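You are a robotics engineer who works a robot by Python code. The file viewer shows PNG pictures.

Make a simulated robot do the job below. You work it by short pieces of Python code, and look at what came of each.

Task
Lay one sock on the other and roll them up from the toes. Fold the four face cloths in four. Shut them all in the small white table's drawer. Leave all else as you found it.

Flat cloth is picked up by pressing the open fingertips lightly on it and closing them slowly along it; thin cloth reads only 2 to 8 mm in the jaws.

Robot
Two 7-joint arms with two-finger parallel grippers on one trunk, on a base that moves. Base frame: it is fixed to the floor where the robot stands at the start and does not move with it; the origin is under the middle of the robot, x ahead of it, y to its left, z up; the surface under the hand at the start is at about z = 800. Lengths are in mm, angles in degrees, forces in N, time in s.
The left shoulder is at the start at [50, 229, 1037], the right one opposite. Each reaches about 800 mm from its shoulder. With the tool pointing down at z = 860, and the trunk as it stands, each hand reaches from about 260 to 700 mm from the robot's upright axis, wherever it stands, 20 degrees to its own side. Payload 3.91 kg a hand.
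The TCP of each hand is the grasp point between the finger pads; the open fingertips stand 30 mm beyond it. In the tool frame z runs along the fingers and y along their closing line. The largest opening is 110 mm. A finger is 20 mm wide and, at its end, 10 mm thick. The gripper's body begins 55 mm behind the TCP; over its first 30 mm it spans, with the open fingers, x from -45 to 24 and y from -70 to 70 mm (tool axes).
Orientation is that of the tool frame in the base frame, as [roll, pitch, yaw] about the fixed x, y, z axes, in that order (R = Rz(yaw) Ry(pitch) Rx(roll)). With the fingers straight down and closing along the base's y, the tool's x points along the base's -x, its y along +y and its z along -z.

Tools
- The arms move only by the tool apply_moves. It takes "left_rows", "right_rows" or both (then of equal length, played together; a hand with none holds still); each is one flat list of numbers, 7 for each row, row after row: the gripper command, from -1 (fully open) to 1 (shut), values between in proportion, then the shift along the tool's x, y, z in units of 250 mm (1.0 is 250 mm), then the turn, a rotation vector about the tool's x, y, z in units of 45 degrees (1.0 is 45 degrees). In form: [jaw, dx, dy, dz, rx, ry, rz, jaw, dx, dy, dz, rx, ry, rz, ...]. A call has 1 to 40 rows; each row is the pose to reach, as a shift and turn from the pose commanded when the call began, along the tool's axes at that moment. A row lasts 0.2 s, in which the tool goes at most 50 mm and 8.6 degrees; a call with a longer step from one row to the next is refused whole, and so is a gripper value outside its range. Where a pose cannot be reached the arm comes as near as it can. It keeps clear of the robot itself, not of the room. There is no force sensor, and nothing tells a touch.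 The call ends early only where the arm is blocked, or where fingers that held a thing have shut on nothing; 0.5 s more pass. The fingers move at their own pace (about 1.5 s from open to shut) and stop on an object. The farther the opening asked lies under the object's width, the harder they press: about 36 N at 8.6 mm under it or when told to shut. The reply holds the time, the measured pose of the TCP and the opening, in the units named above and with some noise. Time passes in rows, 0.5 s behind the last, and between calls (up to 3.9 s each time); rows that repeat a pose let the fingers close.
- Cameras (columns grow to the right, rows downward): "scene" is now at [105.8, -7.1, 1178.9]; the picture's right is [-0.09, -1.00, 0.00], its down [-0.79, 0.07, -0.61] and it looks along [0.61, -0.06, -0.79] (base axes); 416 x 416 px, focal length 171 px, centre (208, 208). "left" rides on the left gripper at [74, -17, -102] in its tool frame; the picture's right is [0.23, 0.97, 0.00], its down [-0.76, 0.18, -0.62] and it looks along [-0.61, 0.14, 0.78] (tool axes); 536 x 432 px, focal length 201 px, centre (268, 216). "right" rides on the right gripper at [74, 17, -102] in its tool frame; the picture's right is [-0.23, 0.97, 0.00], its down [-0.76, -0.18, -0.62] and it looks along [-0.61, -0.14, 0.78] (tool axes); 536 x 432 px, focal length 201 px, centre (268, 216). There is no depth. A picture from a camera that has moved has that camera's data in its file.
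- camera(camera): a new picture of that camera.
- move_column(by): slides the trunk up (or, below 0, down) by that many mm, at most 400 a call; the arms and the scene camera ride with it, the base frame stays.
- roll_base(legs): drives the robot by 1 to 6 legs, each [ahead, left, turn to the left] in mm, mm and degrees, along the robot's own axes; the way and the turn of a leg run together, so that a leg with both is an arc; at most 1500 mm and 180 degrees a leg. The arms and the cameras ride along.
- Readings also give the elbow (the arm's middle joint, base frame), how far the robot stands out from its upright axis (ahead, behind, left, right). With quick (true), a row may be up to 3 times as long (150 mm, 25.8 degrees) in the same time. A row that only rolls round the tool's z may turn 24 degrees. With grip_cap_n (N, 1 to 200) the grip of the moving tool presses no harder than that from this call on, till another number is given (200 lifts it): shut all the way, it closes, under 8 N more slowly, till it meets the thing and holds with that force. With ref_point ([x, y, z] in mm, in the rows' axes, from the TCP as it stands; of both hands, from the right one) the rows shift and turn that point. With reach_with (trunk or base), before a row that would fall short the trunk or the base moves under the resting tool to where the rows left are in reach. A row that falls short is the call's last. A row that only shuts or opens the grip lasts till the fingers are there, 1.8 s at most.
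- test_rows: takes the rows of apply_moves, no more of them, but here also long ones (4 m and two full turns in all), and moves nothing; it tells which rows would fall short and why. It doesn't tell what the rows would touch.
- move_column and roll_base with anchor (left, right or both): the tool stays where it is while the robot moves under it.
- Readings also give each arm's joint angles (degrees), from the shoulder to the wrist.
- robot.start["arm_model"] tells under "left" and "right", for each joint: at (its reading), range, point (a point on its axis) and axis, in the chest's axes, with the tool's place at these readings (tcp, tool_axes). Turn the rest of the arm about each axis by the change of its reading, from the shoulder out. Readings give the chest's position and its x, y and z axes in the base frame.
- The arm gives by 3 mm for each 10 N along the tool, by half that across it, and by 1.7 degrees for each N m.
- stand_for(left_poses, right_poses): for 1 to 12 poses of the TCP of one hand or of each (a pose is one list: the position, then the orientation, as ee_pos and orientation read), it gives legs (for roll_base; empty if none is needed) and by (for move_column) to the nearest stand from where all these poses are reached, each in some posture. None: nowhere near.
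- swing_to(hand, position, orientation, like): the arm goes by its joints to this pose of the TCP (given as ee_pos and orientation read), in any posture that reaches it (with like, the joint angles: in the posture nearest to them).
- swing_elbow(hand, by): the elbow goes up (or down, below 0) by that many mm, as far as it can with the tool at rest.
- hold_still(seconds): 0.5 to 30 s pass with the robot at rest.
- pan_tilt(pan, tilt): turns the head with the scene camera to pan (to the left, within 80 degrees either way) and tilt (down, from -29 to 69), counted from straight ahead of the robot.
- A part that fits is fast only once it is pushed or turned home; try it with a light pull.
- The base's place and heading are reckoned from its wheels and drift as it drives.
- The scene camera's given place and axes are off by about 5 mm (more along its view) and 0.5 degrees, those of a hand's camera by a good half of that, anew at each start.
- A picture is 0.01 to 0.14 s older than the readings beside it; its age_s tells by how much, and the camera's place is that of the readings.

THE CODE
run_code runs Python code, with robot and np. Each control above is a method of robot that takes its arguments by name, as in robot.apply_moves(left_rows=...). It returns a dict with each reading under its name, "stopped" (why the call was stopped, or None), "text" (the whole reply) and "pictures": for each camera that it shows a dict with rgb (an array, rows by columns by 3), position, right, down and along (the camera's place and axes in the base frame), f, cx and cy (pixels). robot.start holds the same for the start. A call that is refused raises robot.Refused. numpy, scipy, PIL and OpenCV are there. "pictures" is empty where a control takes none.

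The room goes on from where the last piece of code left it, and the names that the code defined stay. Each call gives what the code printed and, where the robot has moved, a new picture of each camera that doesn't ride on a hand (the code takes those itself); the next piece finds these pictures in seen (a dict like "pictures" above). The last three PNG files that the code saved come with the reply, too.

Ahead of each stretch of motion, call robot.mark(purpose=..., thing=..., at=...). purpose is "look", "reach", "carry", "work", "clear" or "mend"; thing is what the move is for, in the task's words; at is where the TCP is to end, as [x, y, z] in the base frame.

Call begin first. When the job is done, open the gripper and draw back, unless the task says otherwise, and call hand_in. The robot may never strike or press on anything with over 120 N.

Request:
begin()

```text
The code runs in /workdir/runs/start0.
t: 0.0
left_ee_pos: [557.8, 157.7, 846.6]
left_orientation: [-179.8, 0.1, -179.7]
left_width: 110.0
left_joint angles: [82.0, 27.4, -76.4, 73.6, 80.4, -97.1, 45.1]
left_elbow: [332.0, 354.1, 1001.3]
right_ee_pos: [520.4, -249.6, 908.3]
right_orientation: [-179.9, 0.0, -180.0]
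right_width: 110.0
right_joint angles: [95.7, 44.4, -87.3, 85.6, -86.5, 97.0, -138.5]
right_elbow: [284.1, -431.0, 1060.9]
trunk travel left (down, up): [-257.0, 246.0]
robot x, y, heading: [0.5, 4.4, -0.3]
stands out: [600.0, 300.0, 420.0, 490.0]
chest position: [0.1, -0.1, 1036.4]
chest axes: [[1.0, 0.0, 0.0], [0.0, 1.0, 0.0], [0.0, 0.0, 1.0]]
head pan, tilt: [-5.3, 52.5]
at 0 s; pictures: scene
```

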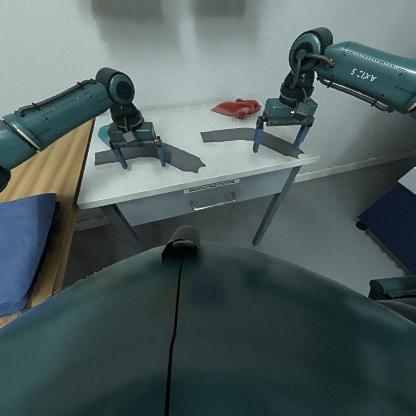

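```python
import pickle, json
from PIL import Image
print(robot.start.keys())
print(robot.start['text'])
print(json.dumps(robot.start['arm_model'],default=lambda x:np.array(x).tolist()))
def save(p,name,s=2):
    im=Image.fromarray(np.asarray(p['rgb']).astype(np.uint8))
    im=im.resize((int(im.width*s),int(im.height*s)),Image.LANCZOS)
    im.save(name)
P={}
for c in ['scene','left','right']:
    r=robot.camera(camera=c)
    P[c]=r['pictures'][c]
    print({k:v for k,v in P[c].items() if k!='rgb'})
    save(P[c],c+'.png',2.4 if c=='scene' else 2)
print(r['text'])
print([m for m in dir(robot) if not m.startswith('_')])
```

```text
dict_keys(['stopped', 'text', 't', 'left_ee_pos', 'left_orientation', 'left_width', 'left_joint angles', 'left_elbow', 'right_ee_pos', 'right_orientation', 'right_width', 'right_joint angles', 'right_elbow', 'trunk travel left (down, up)', 'robot x, y, heading', 'stands out', 'chest position', 'chest axes', 'head pan, tilt', 'pictures', 'arm_model'])
t: 0.0
left_ee_pos: [557.8, 157.7, 846.6]
left_orientation: [-179.8, 0.1, -179.7]
left_width: 110.0
left_joint angles: [82.0, 27.4, -76.4, 73.6, 80.4, -97.1, 45.1]
left_elbow: [332.0, 354.1, 1001.3]
right_ee_pos: [520.4, -249.6, 908.3]
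right_orientation: [-179.9, 0.0, -180.0]
right_width: 110.0
right_joint angles: [95.7, 44.4, -87.3, 85.6, -86.5, 97.0, -138.5]
right_elbow: [284.1, -431.0, 1060.9]
trunk travel left (down, up): [-257.0, 246.0]
robot x, y, heading: [0.5, 4.4, -0.3]
stands out: [600.0, 300.0, 420.0, 490.0]
chest position: [0.1, -0.1, 1036.4]
chest axes: [[1.0, 0.0, 0.0], [0.0, 1.0, 0.0], [0.0, 0.0, 1.0]]
head pan, tilt: [-5.3, 52.5]
{"left": {"at": [81.97, 27.38, -76.43, 73.62, 80.4, -97.14, 45.13], "range": [[-66.0, 170.0], [-23.0, 147.0], [-147.0, 147.0], [2.0, 144.0], [-164.0, 164.0], [-115.0, 115.0], [-172.0, 172.0]], "point": [[50.0, 164.6, 0.0], [50.0, 229.0, 0.0], [131.8, 271.8, -11.5], [332.1, 354.3, -35.1], [413.9, 300.9, -26.1], [557.5, 158.4, 0.0], [557.6, 158.2, -55.0]], "axis": [[0.0, -1.0, 0.0], [0.1397, 0.0, 0.9902], [-0.8793, -0.4598, 0.124], [-0.029, -0.2084, -0.9776], [-0.704, 0.6986, -0.128], [-0.7045, -0.7097, 0.0016], [-0.0016, 0.0038, 1.0]], "slides": [false, false, false, false, false, false, false], "tcp": [557.8, 157.7, -190.0], "tool_axes": [[-1.0, -0.0059, -0.0016], [-0.0059, 1.0, -0.0038], [0.0016, -0.0038, -1.0]]}, "right": {"at": [95.7, 44.36, -87.35, 85.56, -86.51, 96.98, -138.48], "range": [[-66.0, 170.0], [-23.0, 147.0], [-147.0, 147.0], [2.0, 144.0], [-164.0, 164.0], [-115.0, 115.0], [-172.0, 172.0]], "point": [[50.0, -164.6, 0.0], [50.0, -229.0, 0.0], [116.2, -294.0, 6.6], [284.3, -431.5, 24.3], [368.8, -383.3, 37.1], [520.5, -249.1, 61.7], [520.5, -249.2, 6.7]], "axis": [[0.0, -1.0, 0.0], [0.0993, 0.0, -0.9951], [0.7114, -0.6992, 0.071], [-0.1314, -0.0331, 0.9908], [0.7434, 0.6579, 0.1206], [-0.6626, 0.749, -0.0014], [0.0002, -0.0017, -1.0]], "slides": [false, false, false, false, false, false, false], "tcp": [520.5, -249.5, -128.3], "tool_axes": [[-1.0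, 0.0004, -0.0002], [0.0004, 1.0, -0.0017], [0.0002, -0.0017, -1.0]]}}
{'position': array([ 105.8,   -7.1, 1178.9]), 'right': array([-0.0923, -0.9957,  0.    ]), 'down': array([-0.7899,  0.0732, -0.6089]), 'along': array([ 0.6063, -0.0562, -0.7932]), 'f': 171.1, 'cx': 208.0, 'cy': 208.0, 'age_s': 0.119}
{'position': array([483.8, 140.5, 948.4]), 'right': array([-0.2341,  0.9722, -0.003 ]), 'down': array([0.7595, 0.1848, 0.6236]), 'along': array([ 0.6068,  0.1437, -0.7817]), 'f': 201.1, 'cx': 268.0, 'cy': 216.0, 'age_s': 0.096}
{'position': array([ 448.3, -232.6, 1010.3]), 'right': array([ 2.266e-01,  9.739e-01, -7.000e-04]), 'down': array([ 0.7619, -0.1768,  0.6232]), 'along': array([ 0.6068, -0.1418, -0.7821]), 'f': 201.1, 'cx': 268.0, 'cy': 216.0, 'age_s': 0.123}
taken
['Refused', 'start']
at 0 s; pictures: scene.png, left.png, right.png
```

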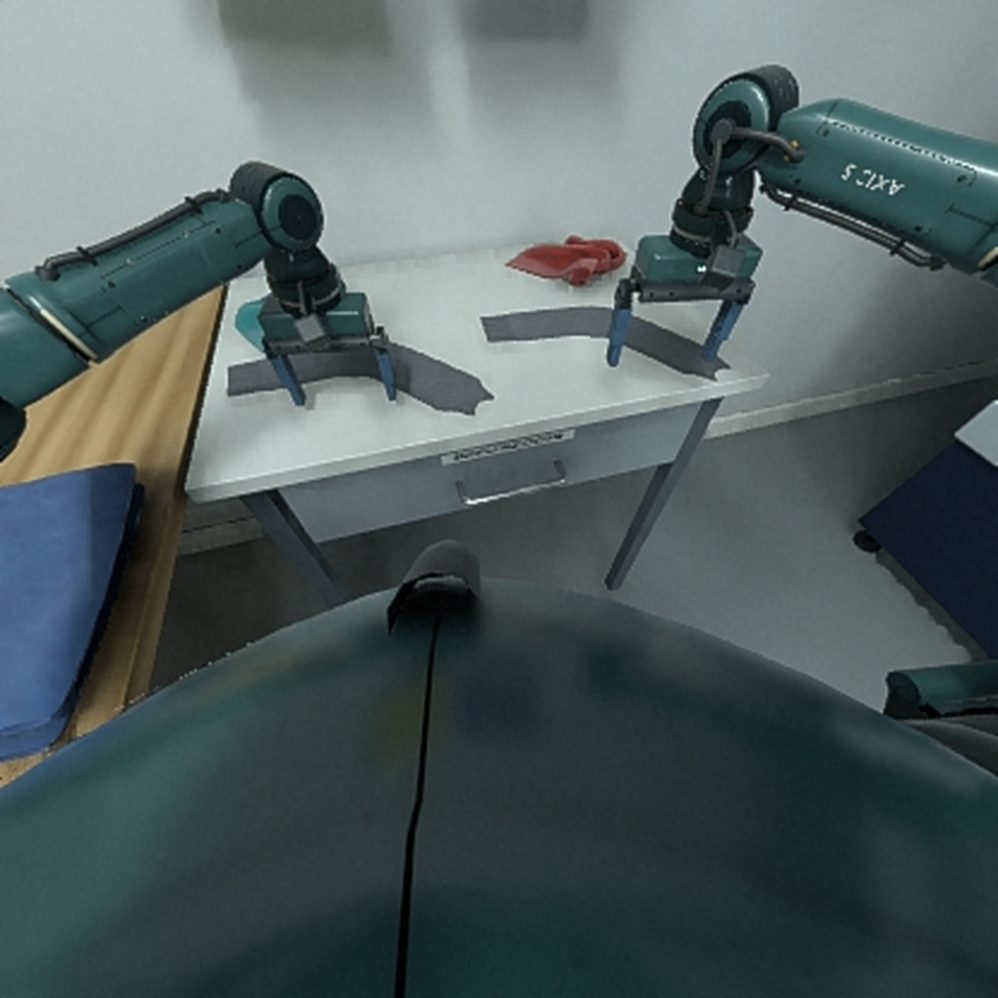

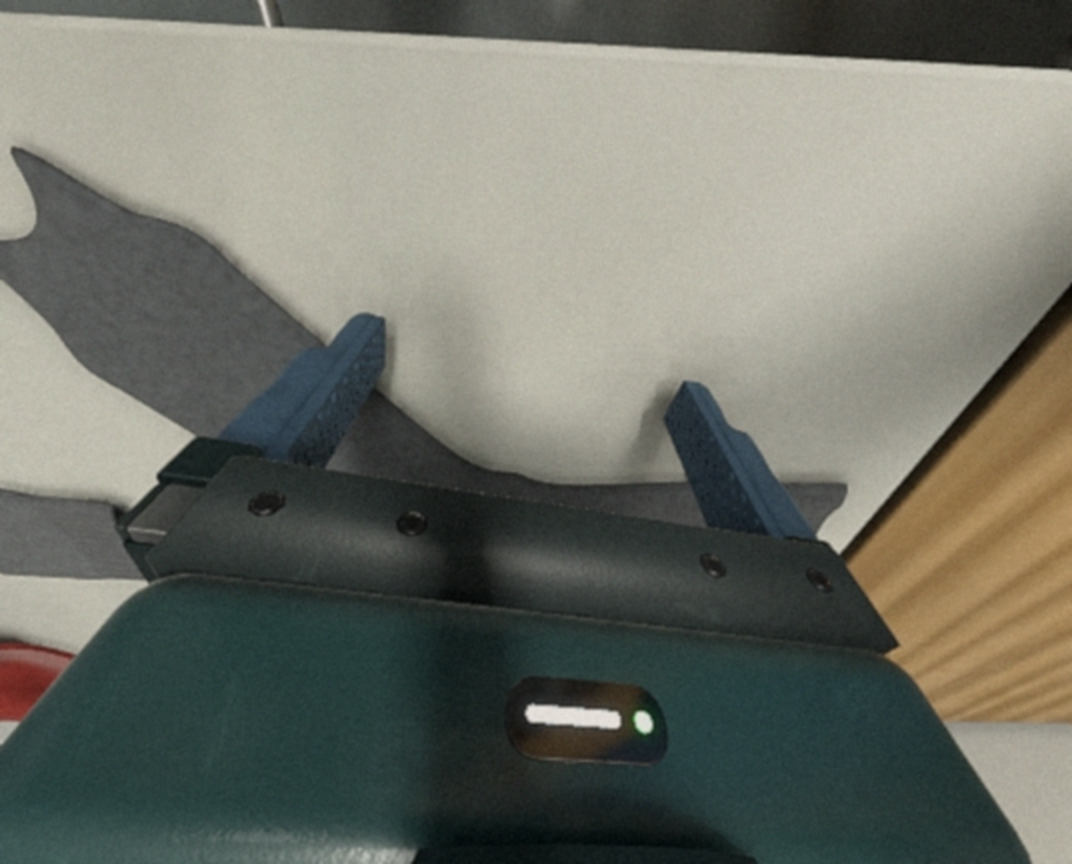

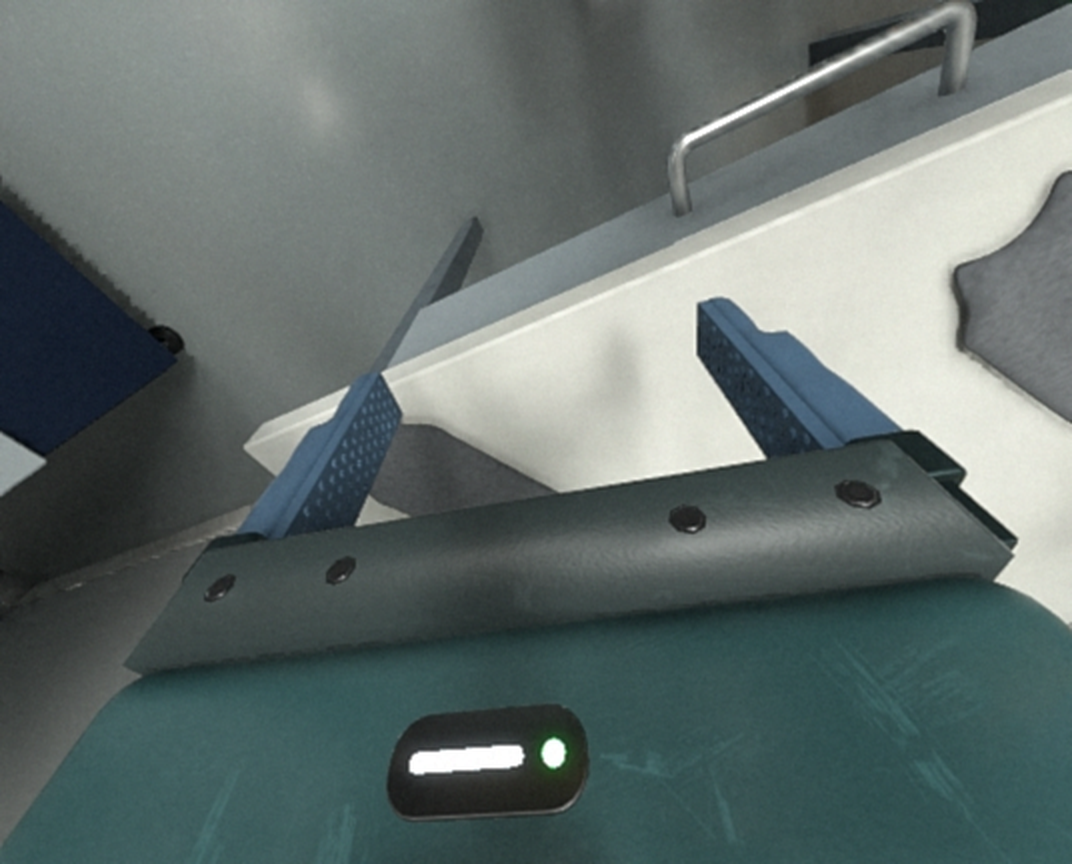

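```python
robot.mark(purpose="look",thing="face cloths",at=[557.8,157.7,846.6])
r=robot.pan_tilt(pan=55,tilt=42)
print(r['text'])
P['s1']=r['pictures']['scene'] if r['pictures'] else robot.camera(camera='scene')['pictures']['scene']
save(P['s1'],'s1.png',2.4)
```

```text
t: 1.7
left_ee_pos: [557.8, 157.7, 846.6]
left_orientation: [-179.8, 0.1, -179.7]
left_width: 110.0
left_joint angles: [82.0, 27.4, -76.4, 73.6, 80.4, -97.1, 45.1]
left_elbow: [332.0, 354.1, 1001.3]
right_ee_pos: [520.4, -249.6, 908.3]
right_orientation: [-179.9, 0.0, -180.0]
right_width: 110.0
right_joint angles: [95.7, 44.4, -87.3, 85.6, -86.5, 97.0, -138.5]
right_elbow: [284.1, -431.0, 1060.9]
trunk travel left (down, up): [-257.0, 246.0]
robot x, y, heading: [0.5, 4.4, -0.3]
stands out: [600.0, 300.0, 420.0, 490.0]
chest position: [0.1, -0.1, 1036.4]
chest axes: [[1.0, 0.0, 0.0], [0.0, 1.0, 0.0], [0.0, 0.0, 1.0]]
head pan, tilt: [54.9, 42.1]
at 2 s; pictures: scene, s1.png
```

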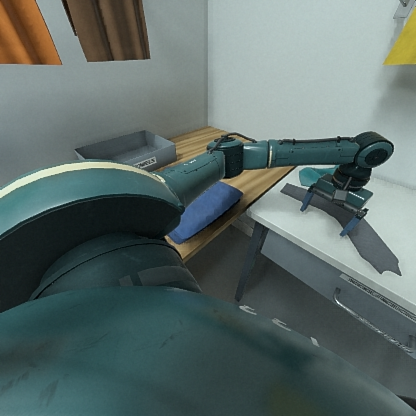

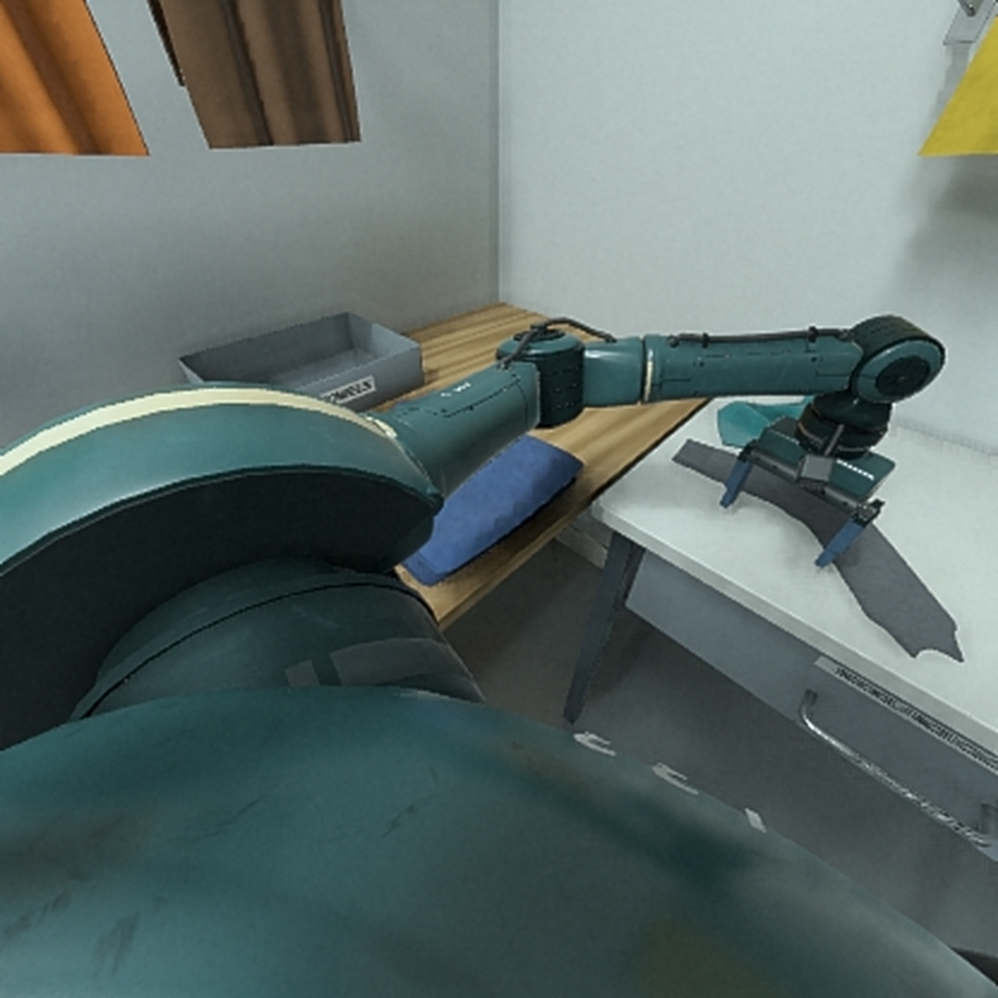

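```python
def look(pan,tilt,name,s=2.4):
    r=robot.pan_tilt(pan=pan,tilt=tilt)
    p=robot.camera(camera='scene')['pictures']['scene']
    P[name]=p; save(p,name+'.png',s); return r
r=look(0,8,'s2')
print({k:v for k,v in P['s2'].items() if k!='rgb'})
```

```text
{'position': array([ 125.4,    0. , 1249.7]), 'right': array([ 6.e-04, -1.e+00,  0.e+00]), 'down': array([-1.376e-01, -1.000e-04, -9.905e-01]), 'along': array([ 9.905e-01,  6.000e-04, -1.376e-01]), 'f': 171.1, 'cx': 208.0, 'cy': 208.0, 'age_s': 0.104}
at 3 s; pictures: scene, s2.png
```

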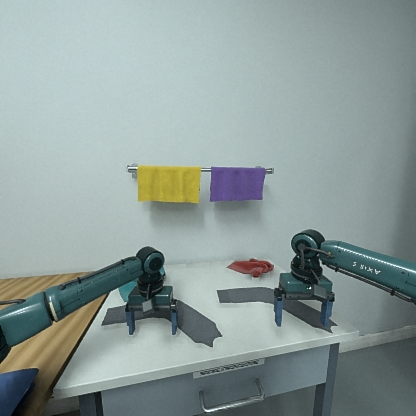

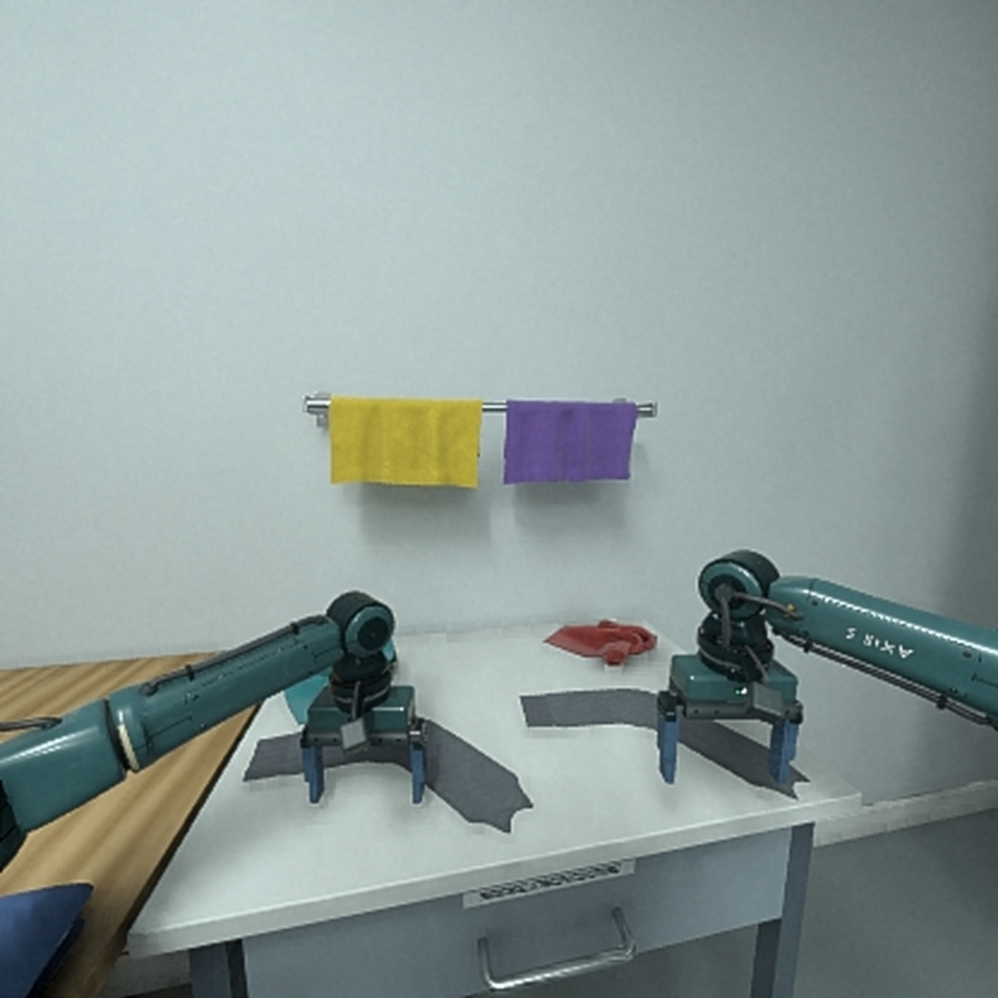

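```python
r=look(70,5,'s3')
r=look(-65,28,'s4')
```

```text
at 8 s; pictures: scene, s3.png, s4.png
```

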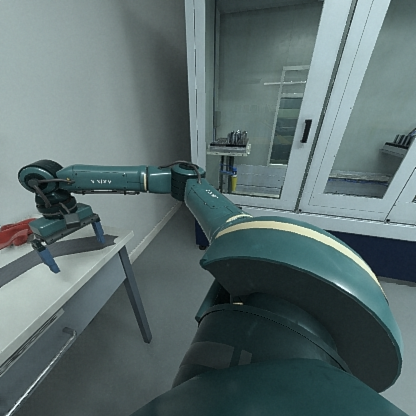

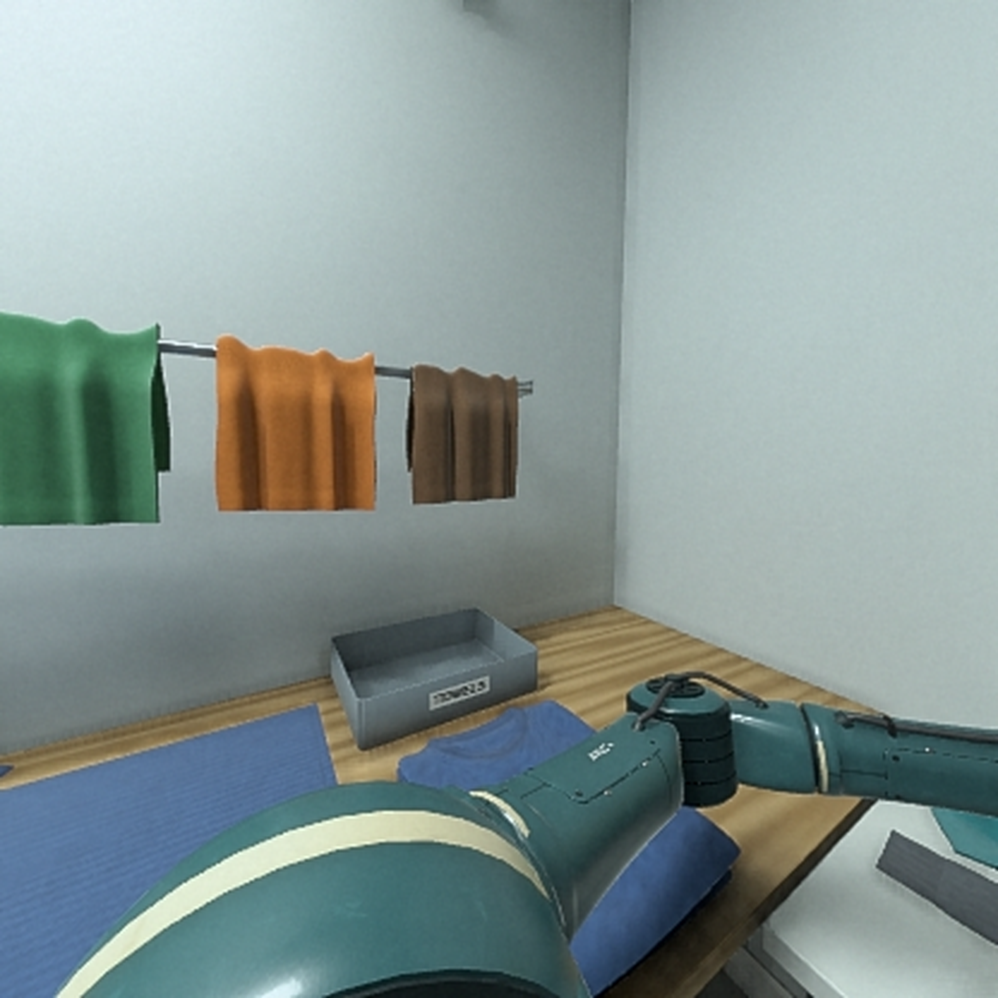

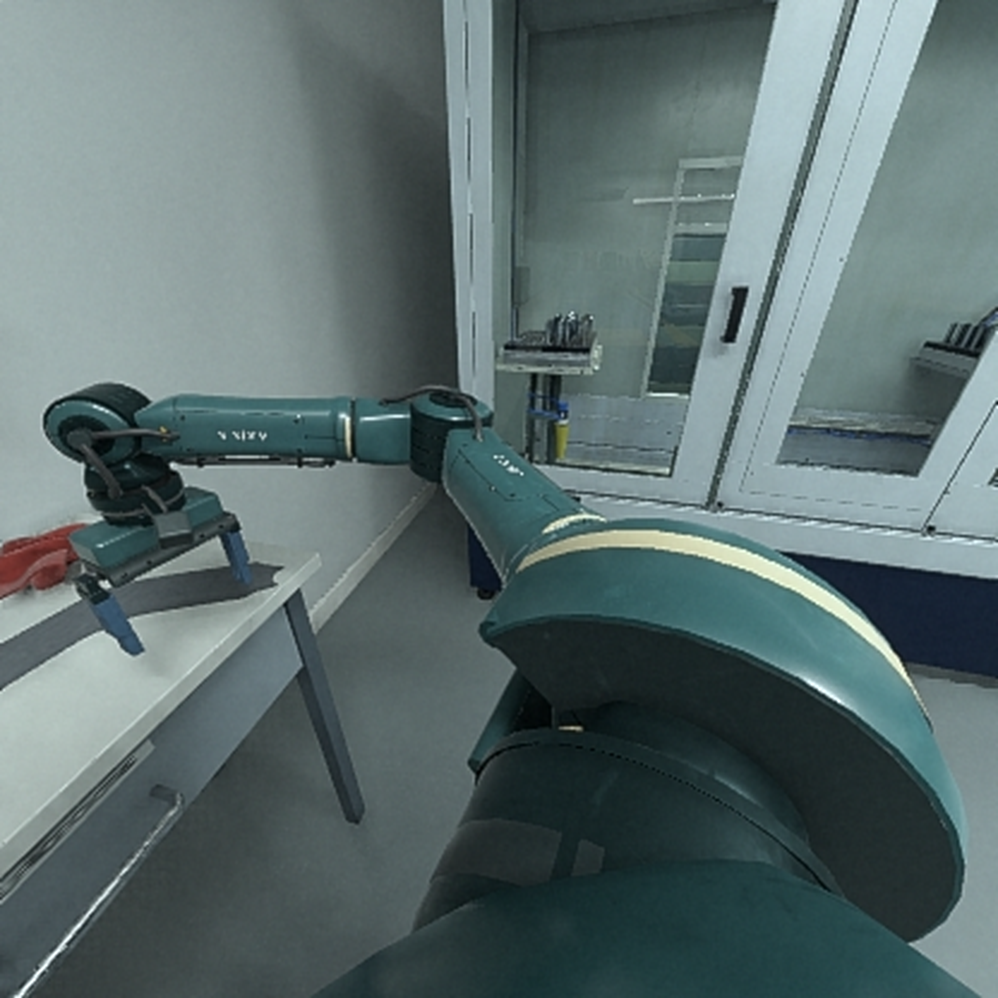

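```python
import cv2
from scipy.spatial.transform import Rotation as Rot
np.set_printoptions(precision=1,suppress=True)
r=look(-3,35,'s5')
def ray(p,u,v):
    d=np.array(p['along'])+np.array(p['right'])*(u-p['cx'])/p['f']+np.array(p['down'])*(v-p['cy'])/p['f']
    return np.array(p['position'],float),d/np.linalg.norm(d)
def onz(p,u,v,z=800):
    o,d=ray(p,u,v); return o+d*(z-o[2])/d[2]
def proj(p,X):
    X=np.asarray(X,float)-np.array(p['position'])
    a=X@np.array(p['along'])
    return np.stack([p['cx']+p['f']*(X@np.array(p['right']))/a,p['cy']+p['f']*(X@np.array(p['down']))/a],-1)
def tri(*obs):
    A=np.zeros((3,3));b=np.zeros(3);R=[]
    for p,u,v in obs:
        o,d=ray(p,u,v);M=np.eye(3)-np.outer(d,d);A+=M;b+=M@o;R.append((o,M))
    X=np.linalg.solve(A,b)
    return X,[round(float(np.linalg.norm(M@(X-o))),1) for o,M in R]
def top(p,name,xr=(380,1100),yr=(-560,440),z=800,s=1.0,grid=50,pts=(),ret=False):
    xs=np.arange(xr[1],xr[0],-1/s); ys=np.arange(yr[1],yr[0],-1/s)
    Y,X=np.meshgrid(ys,xs)
    W=np.stack([X,Y,np.full_like(X,z)],-1)
    uv=proj(p,W).astype(np.float32)
    a=(W-np.array(p['position']))@np.array(p['along'])
    uv[a<=1]=-100
    im=cv2.remap(np.asarray(p['rgb']).astype(np.uint8),uv[...,0]-.5,uv[...,1]-.5,cv2.INTER_CUBIC)
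    if ret: return im,X,Y
    if grid:
        ov=im.copy()
        for x in range(int(np.ceil(xr[0]/grid))*grid,int(xr[1])+1,grid):
            v=int((xr[1]-x)*s); cv2.line(ov,(0,v),(im.shape[1],v),(0,255,255),1)
        for y in range(int(np.ceil(yr[0]/grid))*grid,int(yr[1])+1,grid):
            u=int((yr[1]-y)*s); cv2.line(ov,(u,0),(u,im.shape[0]),(0,255,255),1)
        im=cv2.addWeighted(ov,.25,im,.75,0)
        for x in range(int(np.ceil(xr[0]/grid))*grid,int(xr[1])+1,grid):
            v=int((xr[1]-x)*s); cv2.putText(im,str(x),(2,v+4),0,.42,(255,0,255),1,cv2.LINE_AA)
        for y in range(int(np.ceil(yr[0]/grid))*grid,int(yr[1])+1,grid):
            u=int((yr[1]-y)*s); cv2.putText(im,str(y),(u-14,12),0,.42,(255,0,255),1,cv2.LINE_AA)
    for q in pts:
        cv2.circle(im,(int((yr[1]-q[1])*s),int((xr[1]-q[0])*s)),3,(255,0,0),-1)
    Image.fromarray(im).save(name)
def crop(p,name,u0,v0,u1,v1,s=5,step=20):
    im=np.asarray(p['rgb']).astype(np.uint8)[v0:v1,u0:u1]
    im=cv2.resize(im,None,fx=s,fy=s,interpolation=cv2.INTER_CUBIC)
    for u in range(int(np.ceil(u0/step))*step,u1,step):
        cv2.line(im,(int((u-u0)*s),0),(int((u-u0)*s),8),(255,0,255),1);cv2.putText(im,str(u),(int((u-u0)*s)-12,20),0,.4,(255,0,255),1,cv2.LINE_AA)
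    for v in range(int(np.ceil(v0/step))*step,v1,step):
        cv2.line(im,(0,int((v-v0)*s)),(8,int((v-v0)*s)),(255,0,255),1);cv2.putText(im,str(v),(10,int((v-v0)*s)+4),0,.4,(255,0,255),1,cv2.LINE_AA)
    Image.fromarray(im).save(name)
def avg(cam,n=5):
    ps=[robot.camera(camera=cam)['pictures'][cam] for i in range(n)]
    p=dict(ps[-1]); p['rgb']=np.mean([np.asarray(q['rgb'],float) for q in ps],0).round().astype(np.uint8); return p
P['s5']=avg('scene')
save(P['s5'],'s5.png',2.4)
top(P['s5'],'t5.png')
top(P['left'],'tl.png')
```

```text
at 9 s; pictures: scene, s5.png, t5.png, tl.png
```

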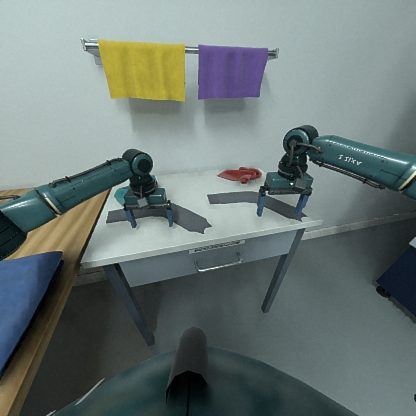

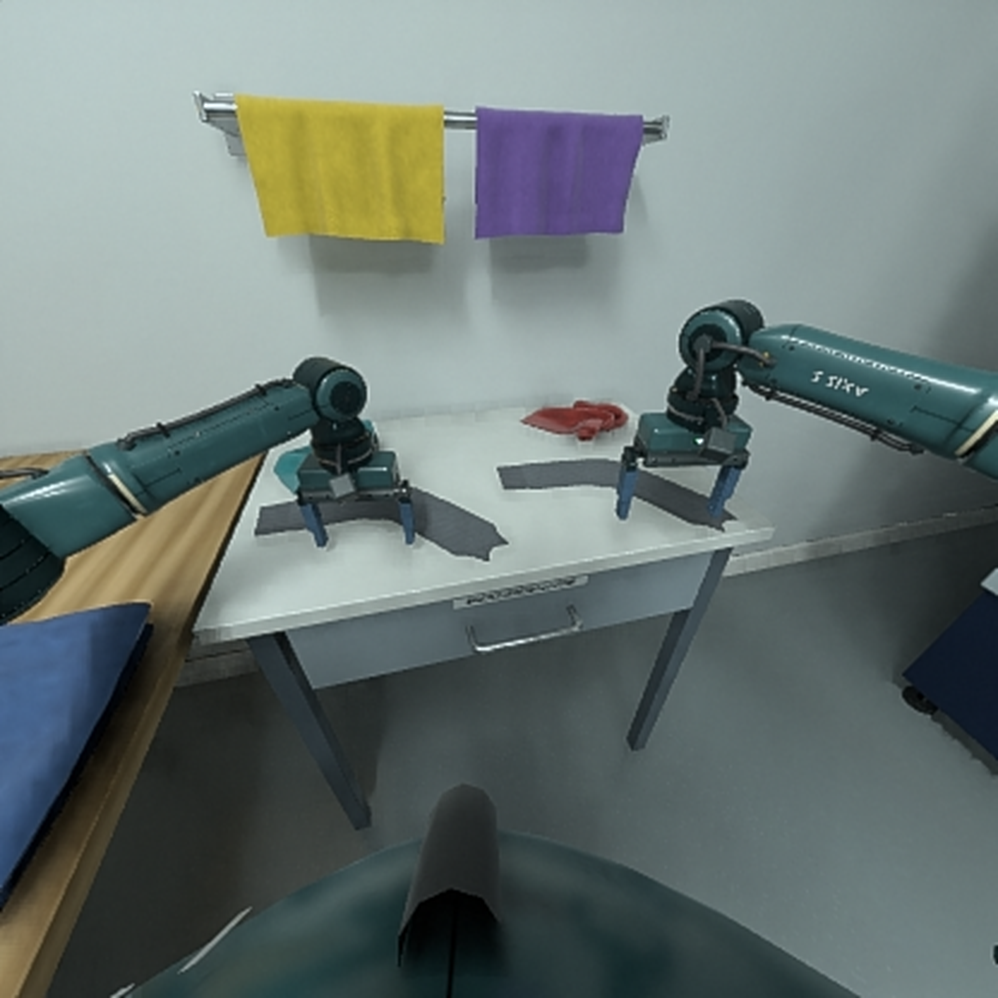

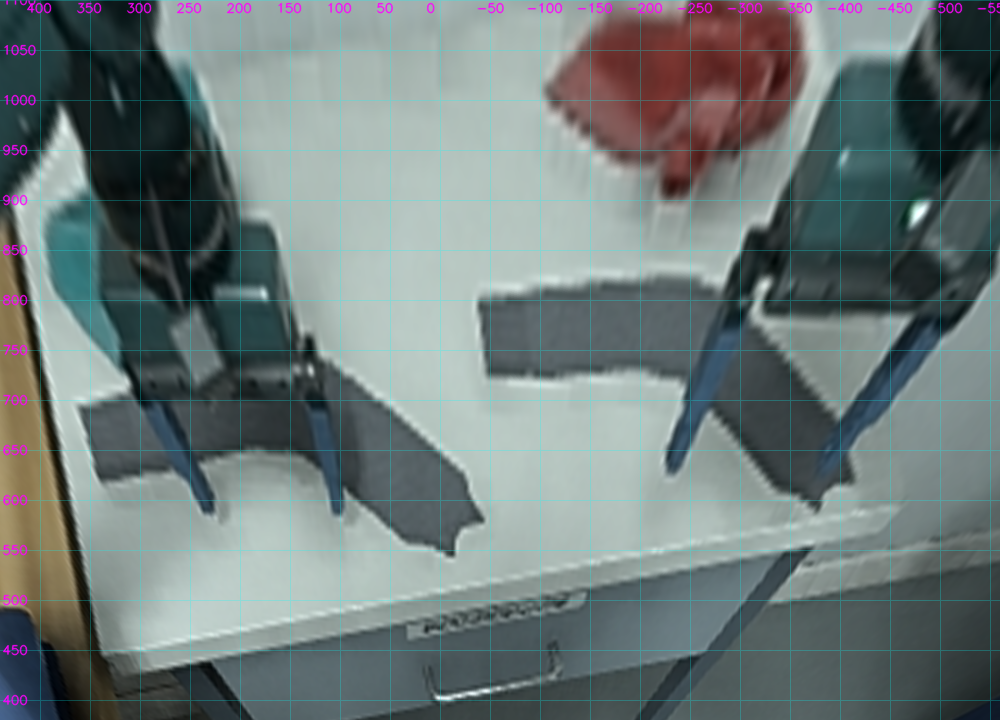

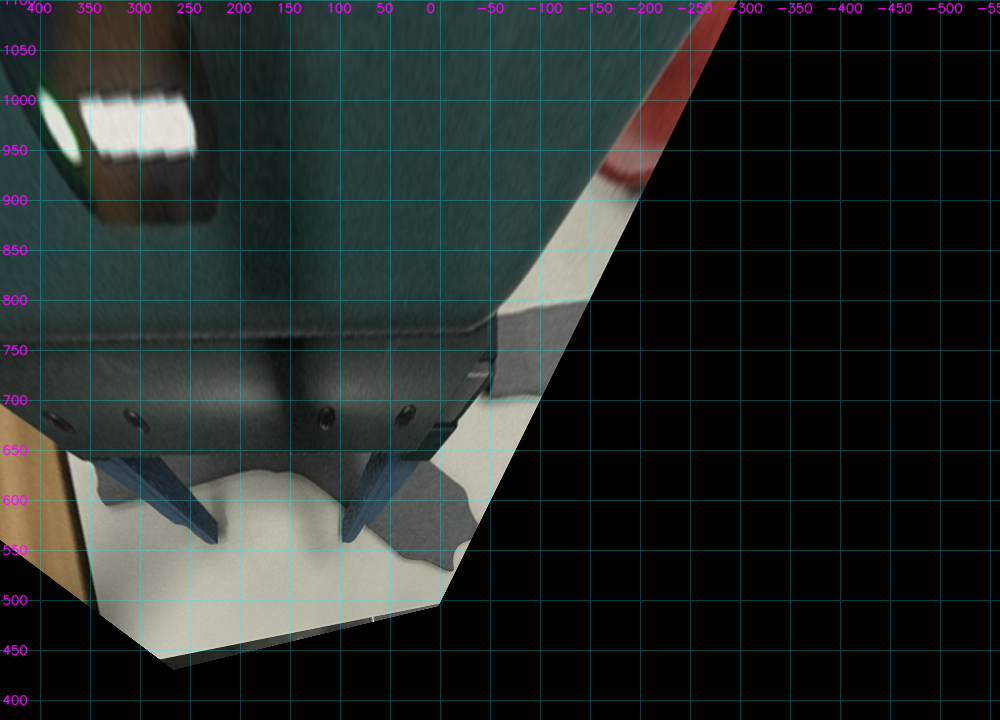

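```python
S=robot.start
def Rof(o): return Rot.from_euler('xyz',o,degrees=True).as_matrix()
def tips(r,h):
    R=Rof(r[h+'_orientation']);p=np.array(r[h+'_ee_pos']);w=r[h+'_width']/2
    return [p+R@np.array([x,s*(w+t),30]) for s in(-1,1) for x in (-10,10) for t in (0,10)]
def cropm(p,name,u0,v0,u1,v1,s=5,pts=(),step=20):
    crop(p,name,u0,v0,u1,v1,s,step)
    im=np.array(Image.open(name))
    for q in pts:
        u,v=proj(p,q); cv2.circle(im,(int((u-u0)*s),int((v-v0)*s)),2,(255,0,0),-1)
    Image.fromarray(im).save(name)
T=tips(S,'left')+tips(S,'right')
cropm(P['s5'],'a.png',70,160,220,280,7,T)
cropm(P['s5'],'b.png',190,160,340,280,7,T)
P['L0']=avg('left');P['R0']=avg('right')
cropm(P['L0'],'c.png',0,0,536,330,2,T,40)
```

```text
at 9 s; pictures: a.png, b.png, c.png
```

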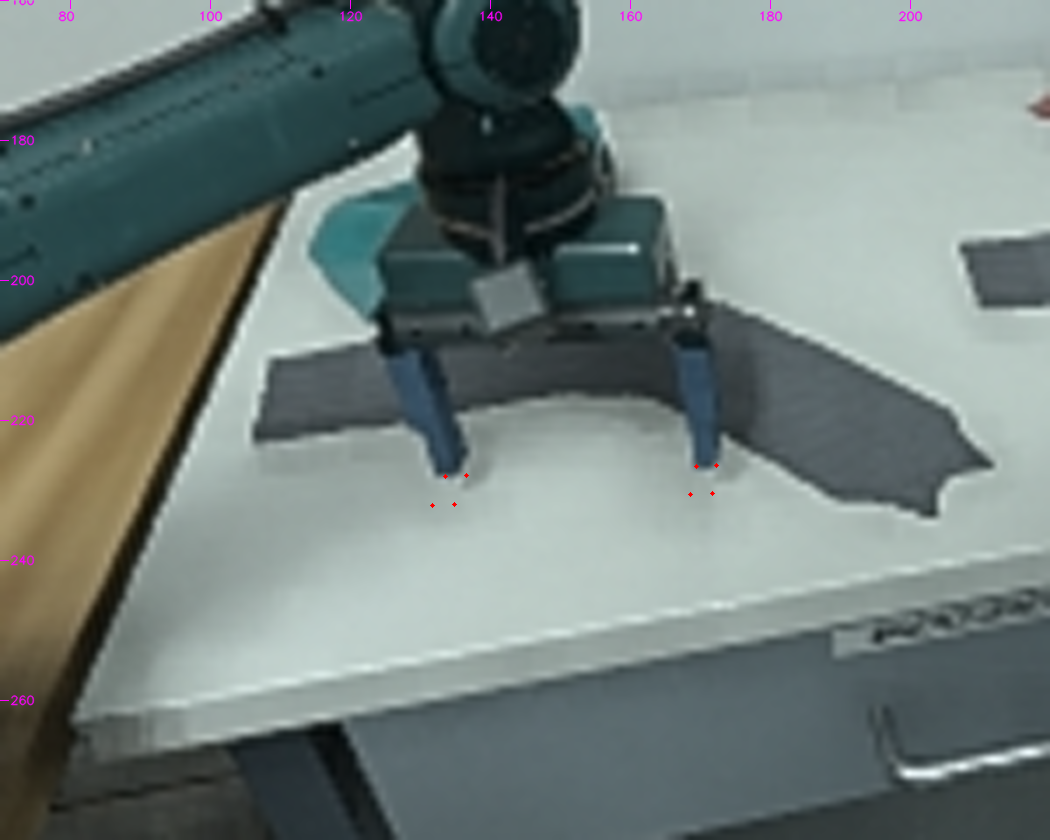

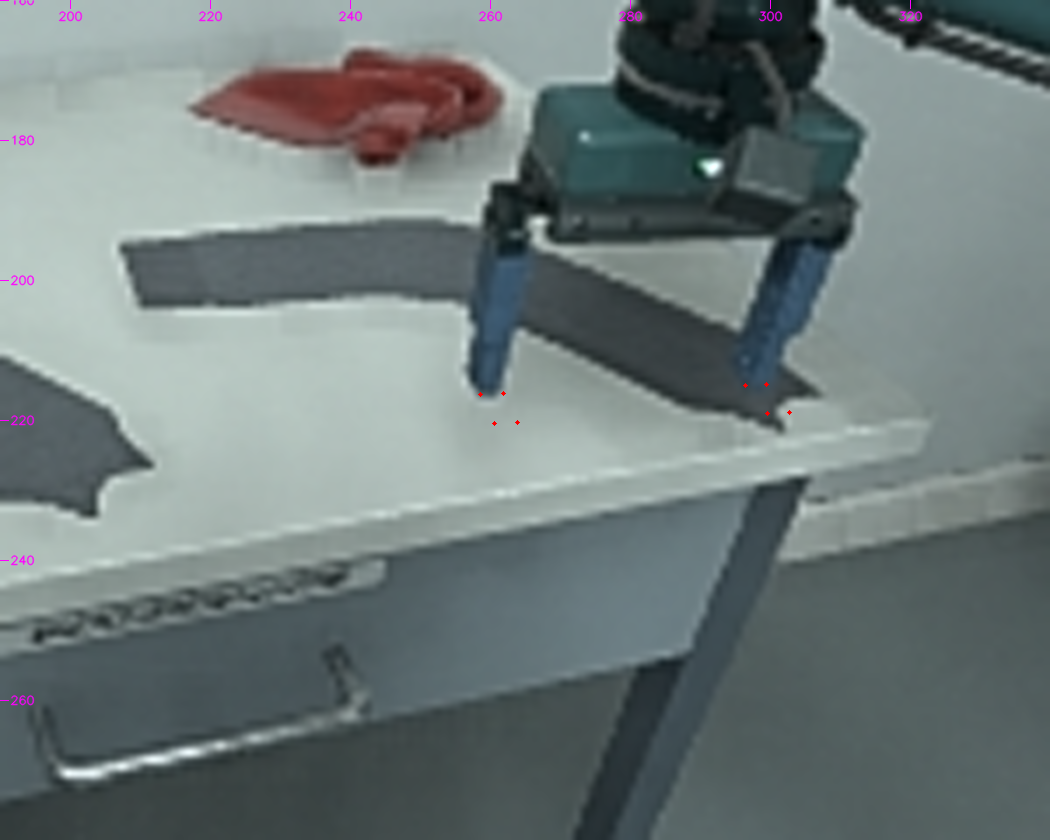

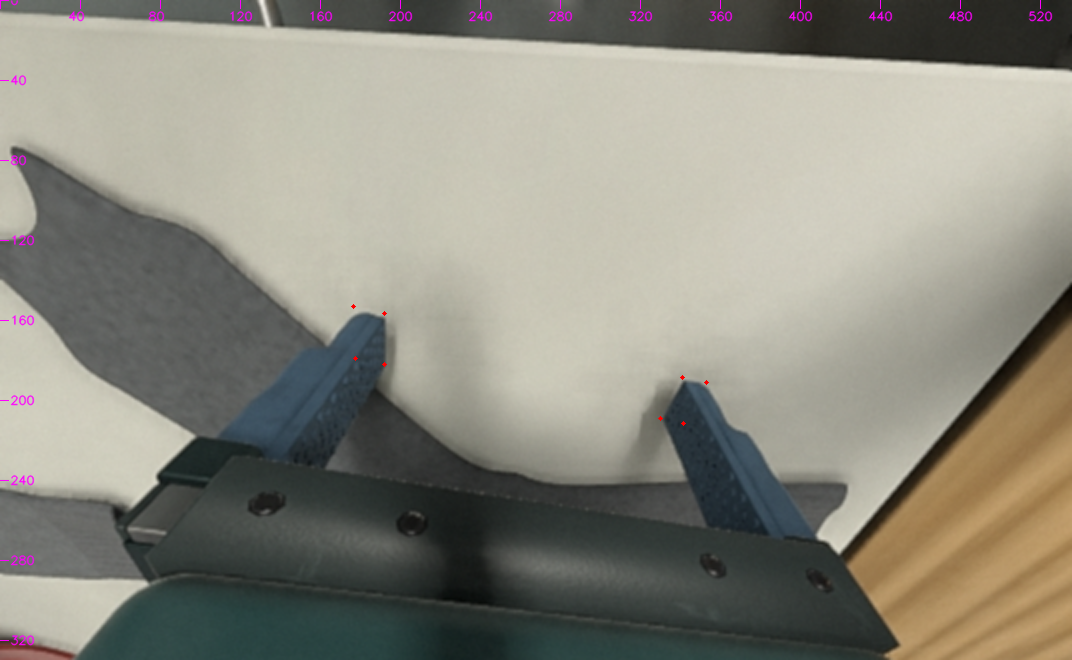

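```python
cropm(P['scene'],'a.png',70,110,220,230,7,T,10)
cropm(P['scene'],'b.png',180,100,330,220,7,T,10)
cropm(P['R0'],'c.png',100,0,536,300,2.4,T,20)
```

```text
at 9 s; pictures: a.png, b.png, c.png
```

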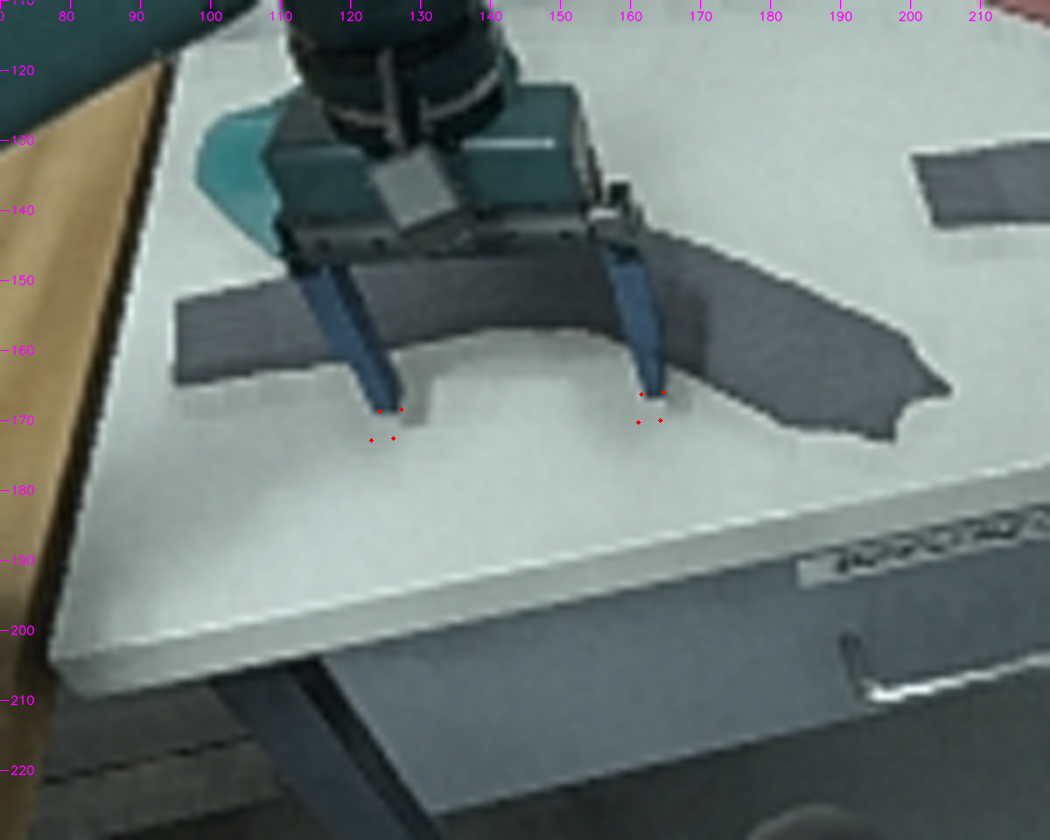

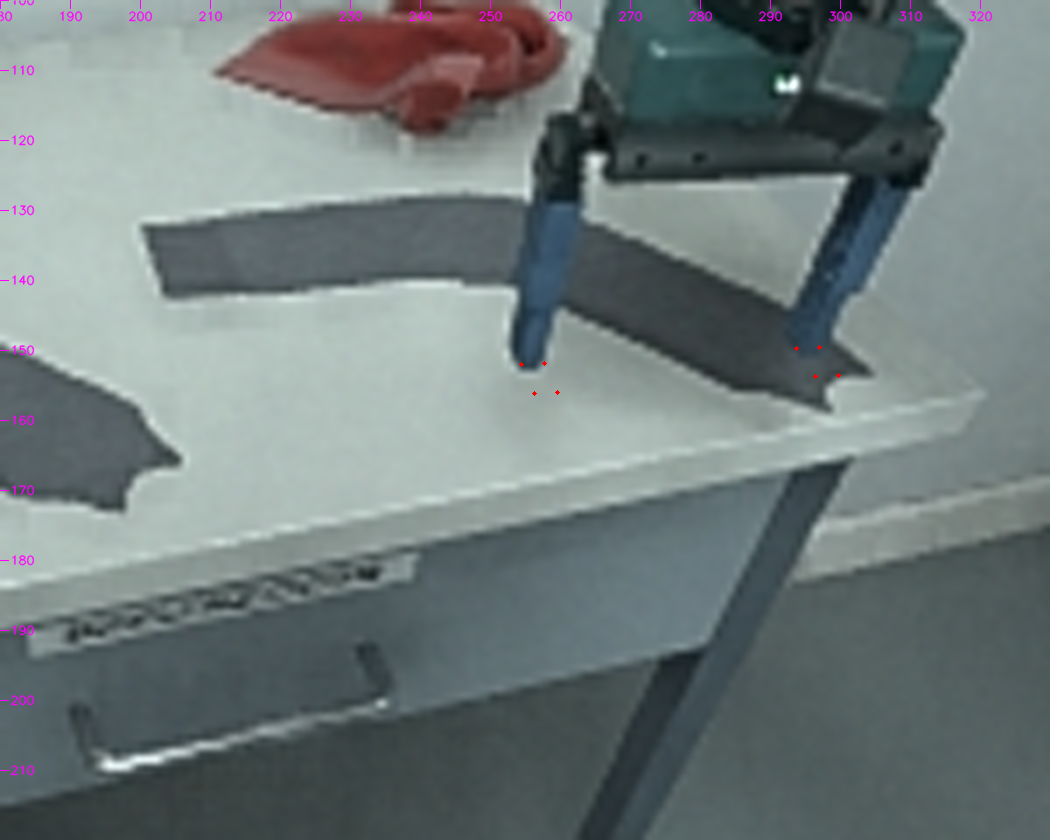

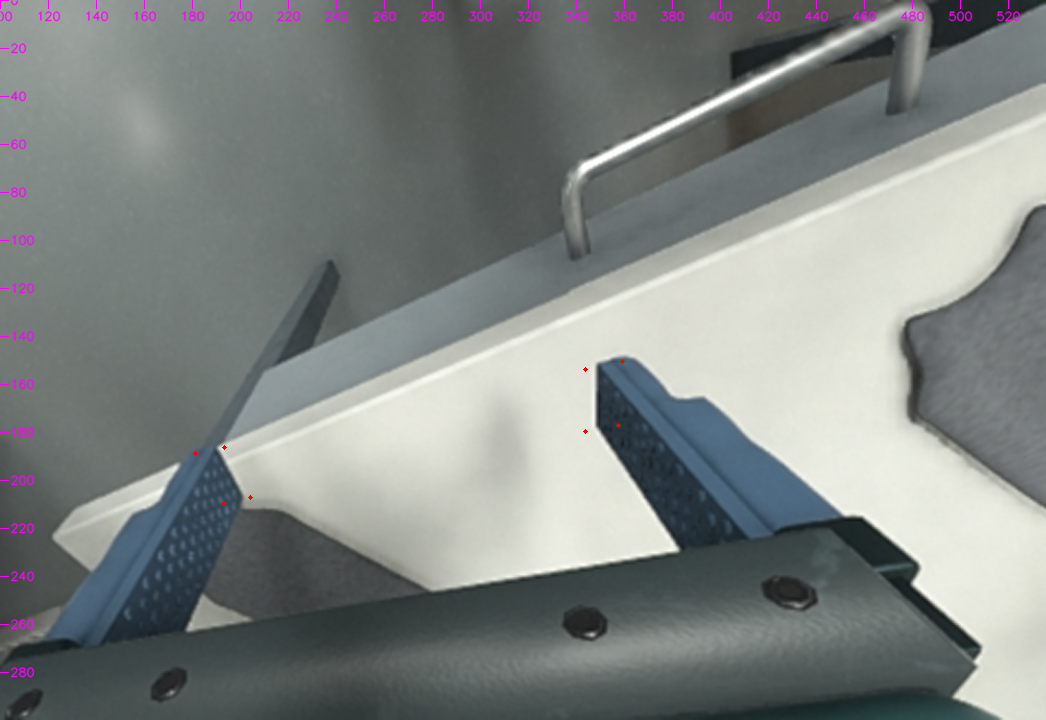

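```python
cropm(P['s2'],'a.png',40,290,240,416,5.2,T,10)
cropm(P['s2'],'b.png',190,250,370,416,5.5,T,10)
cropm(P['s1'],'c.png',236,160,416,370,5,T,10)
```

```text
at 9 s; pictures: a.png, b.png, c.png
```

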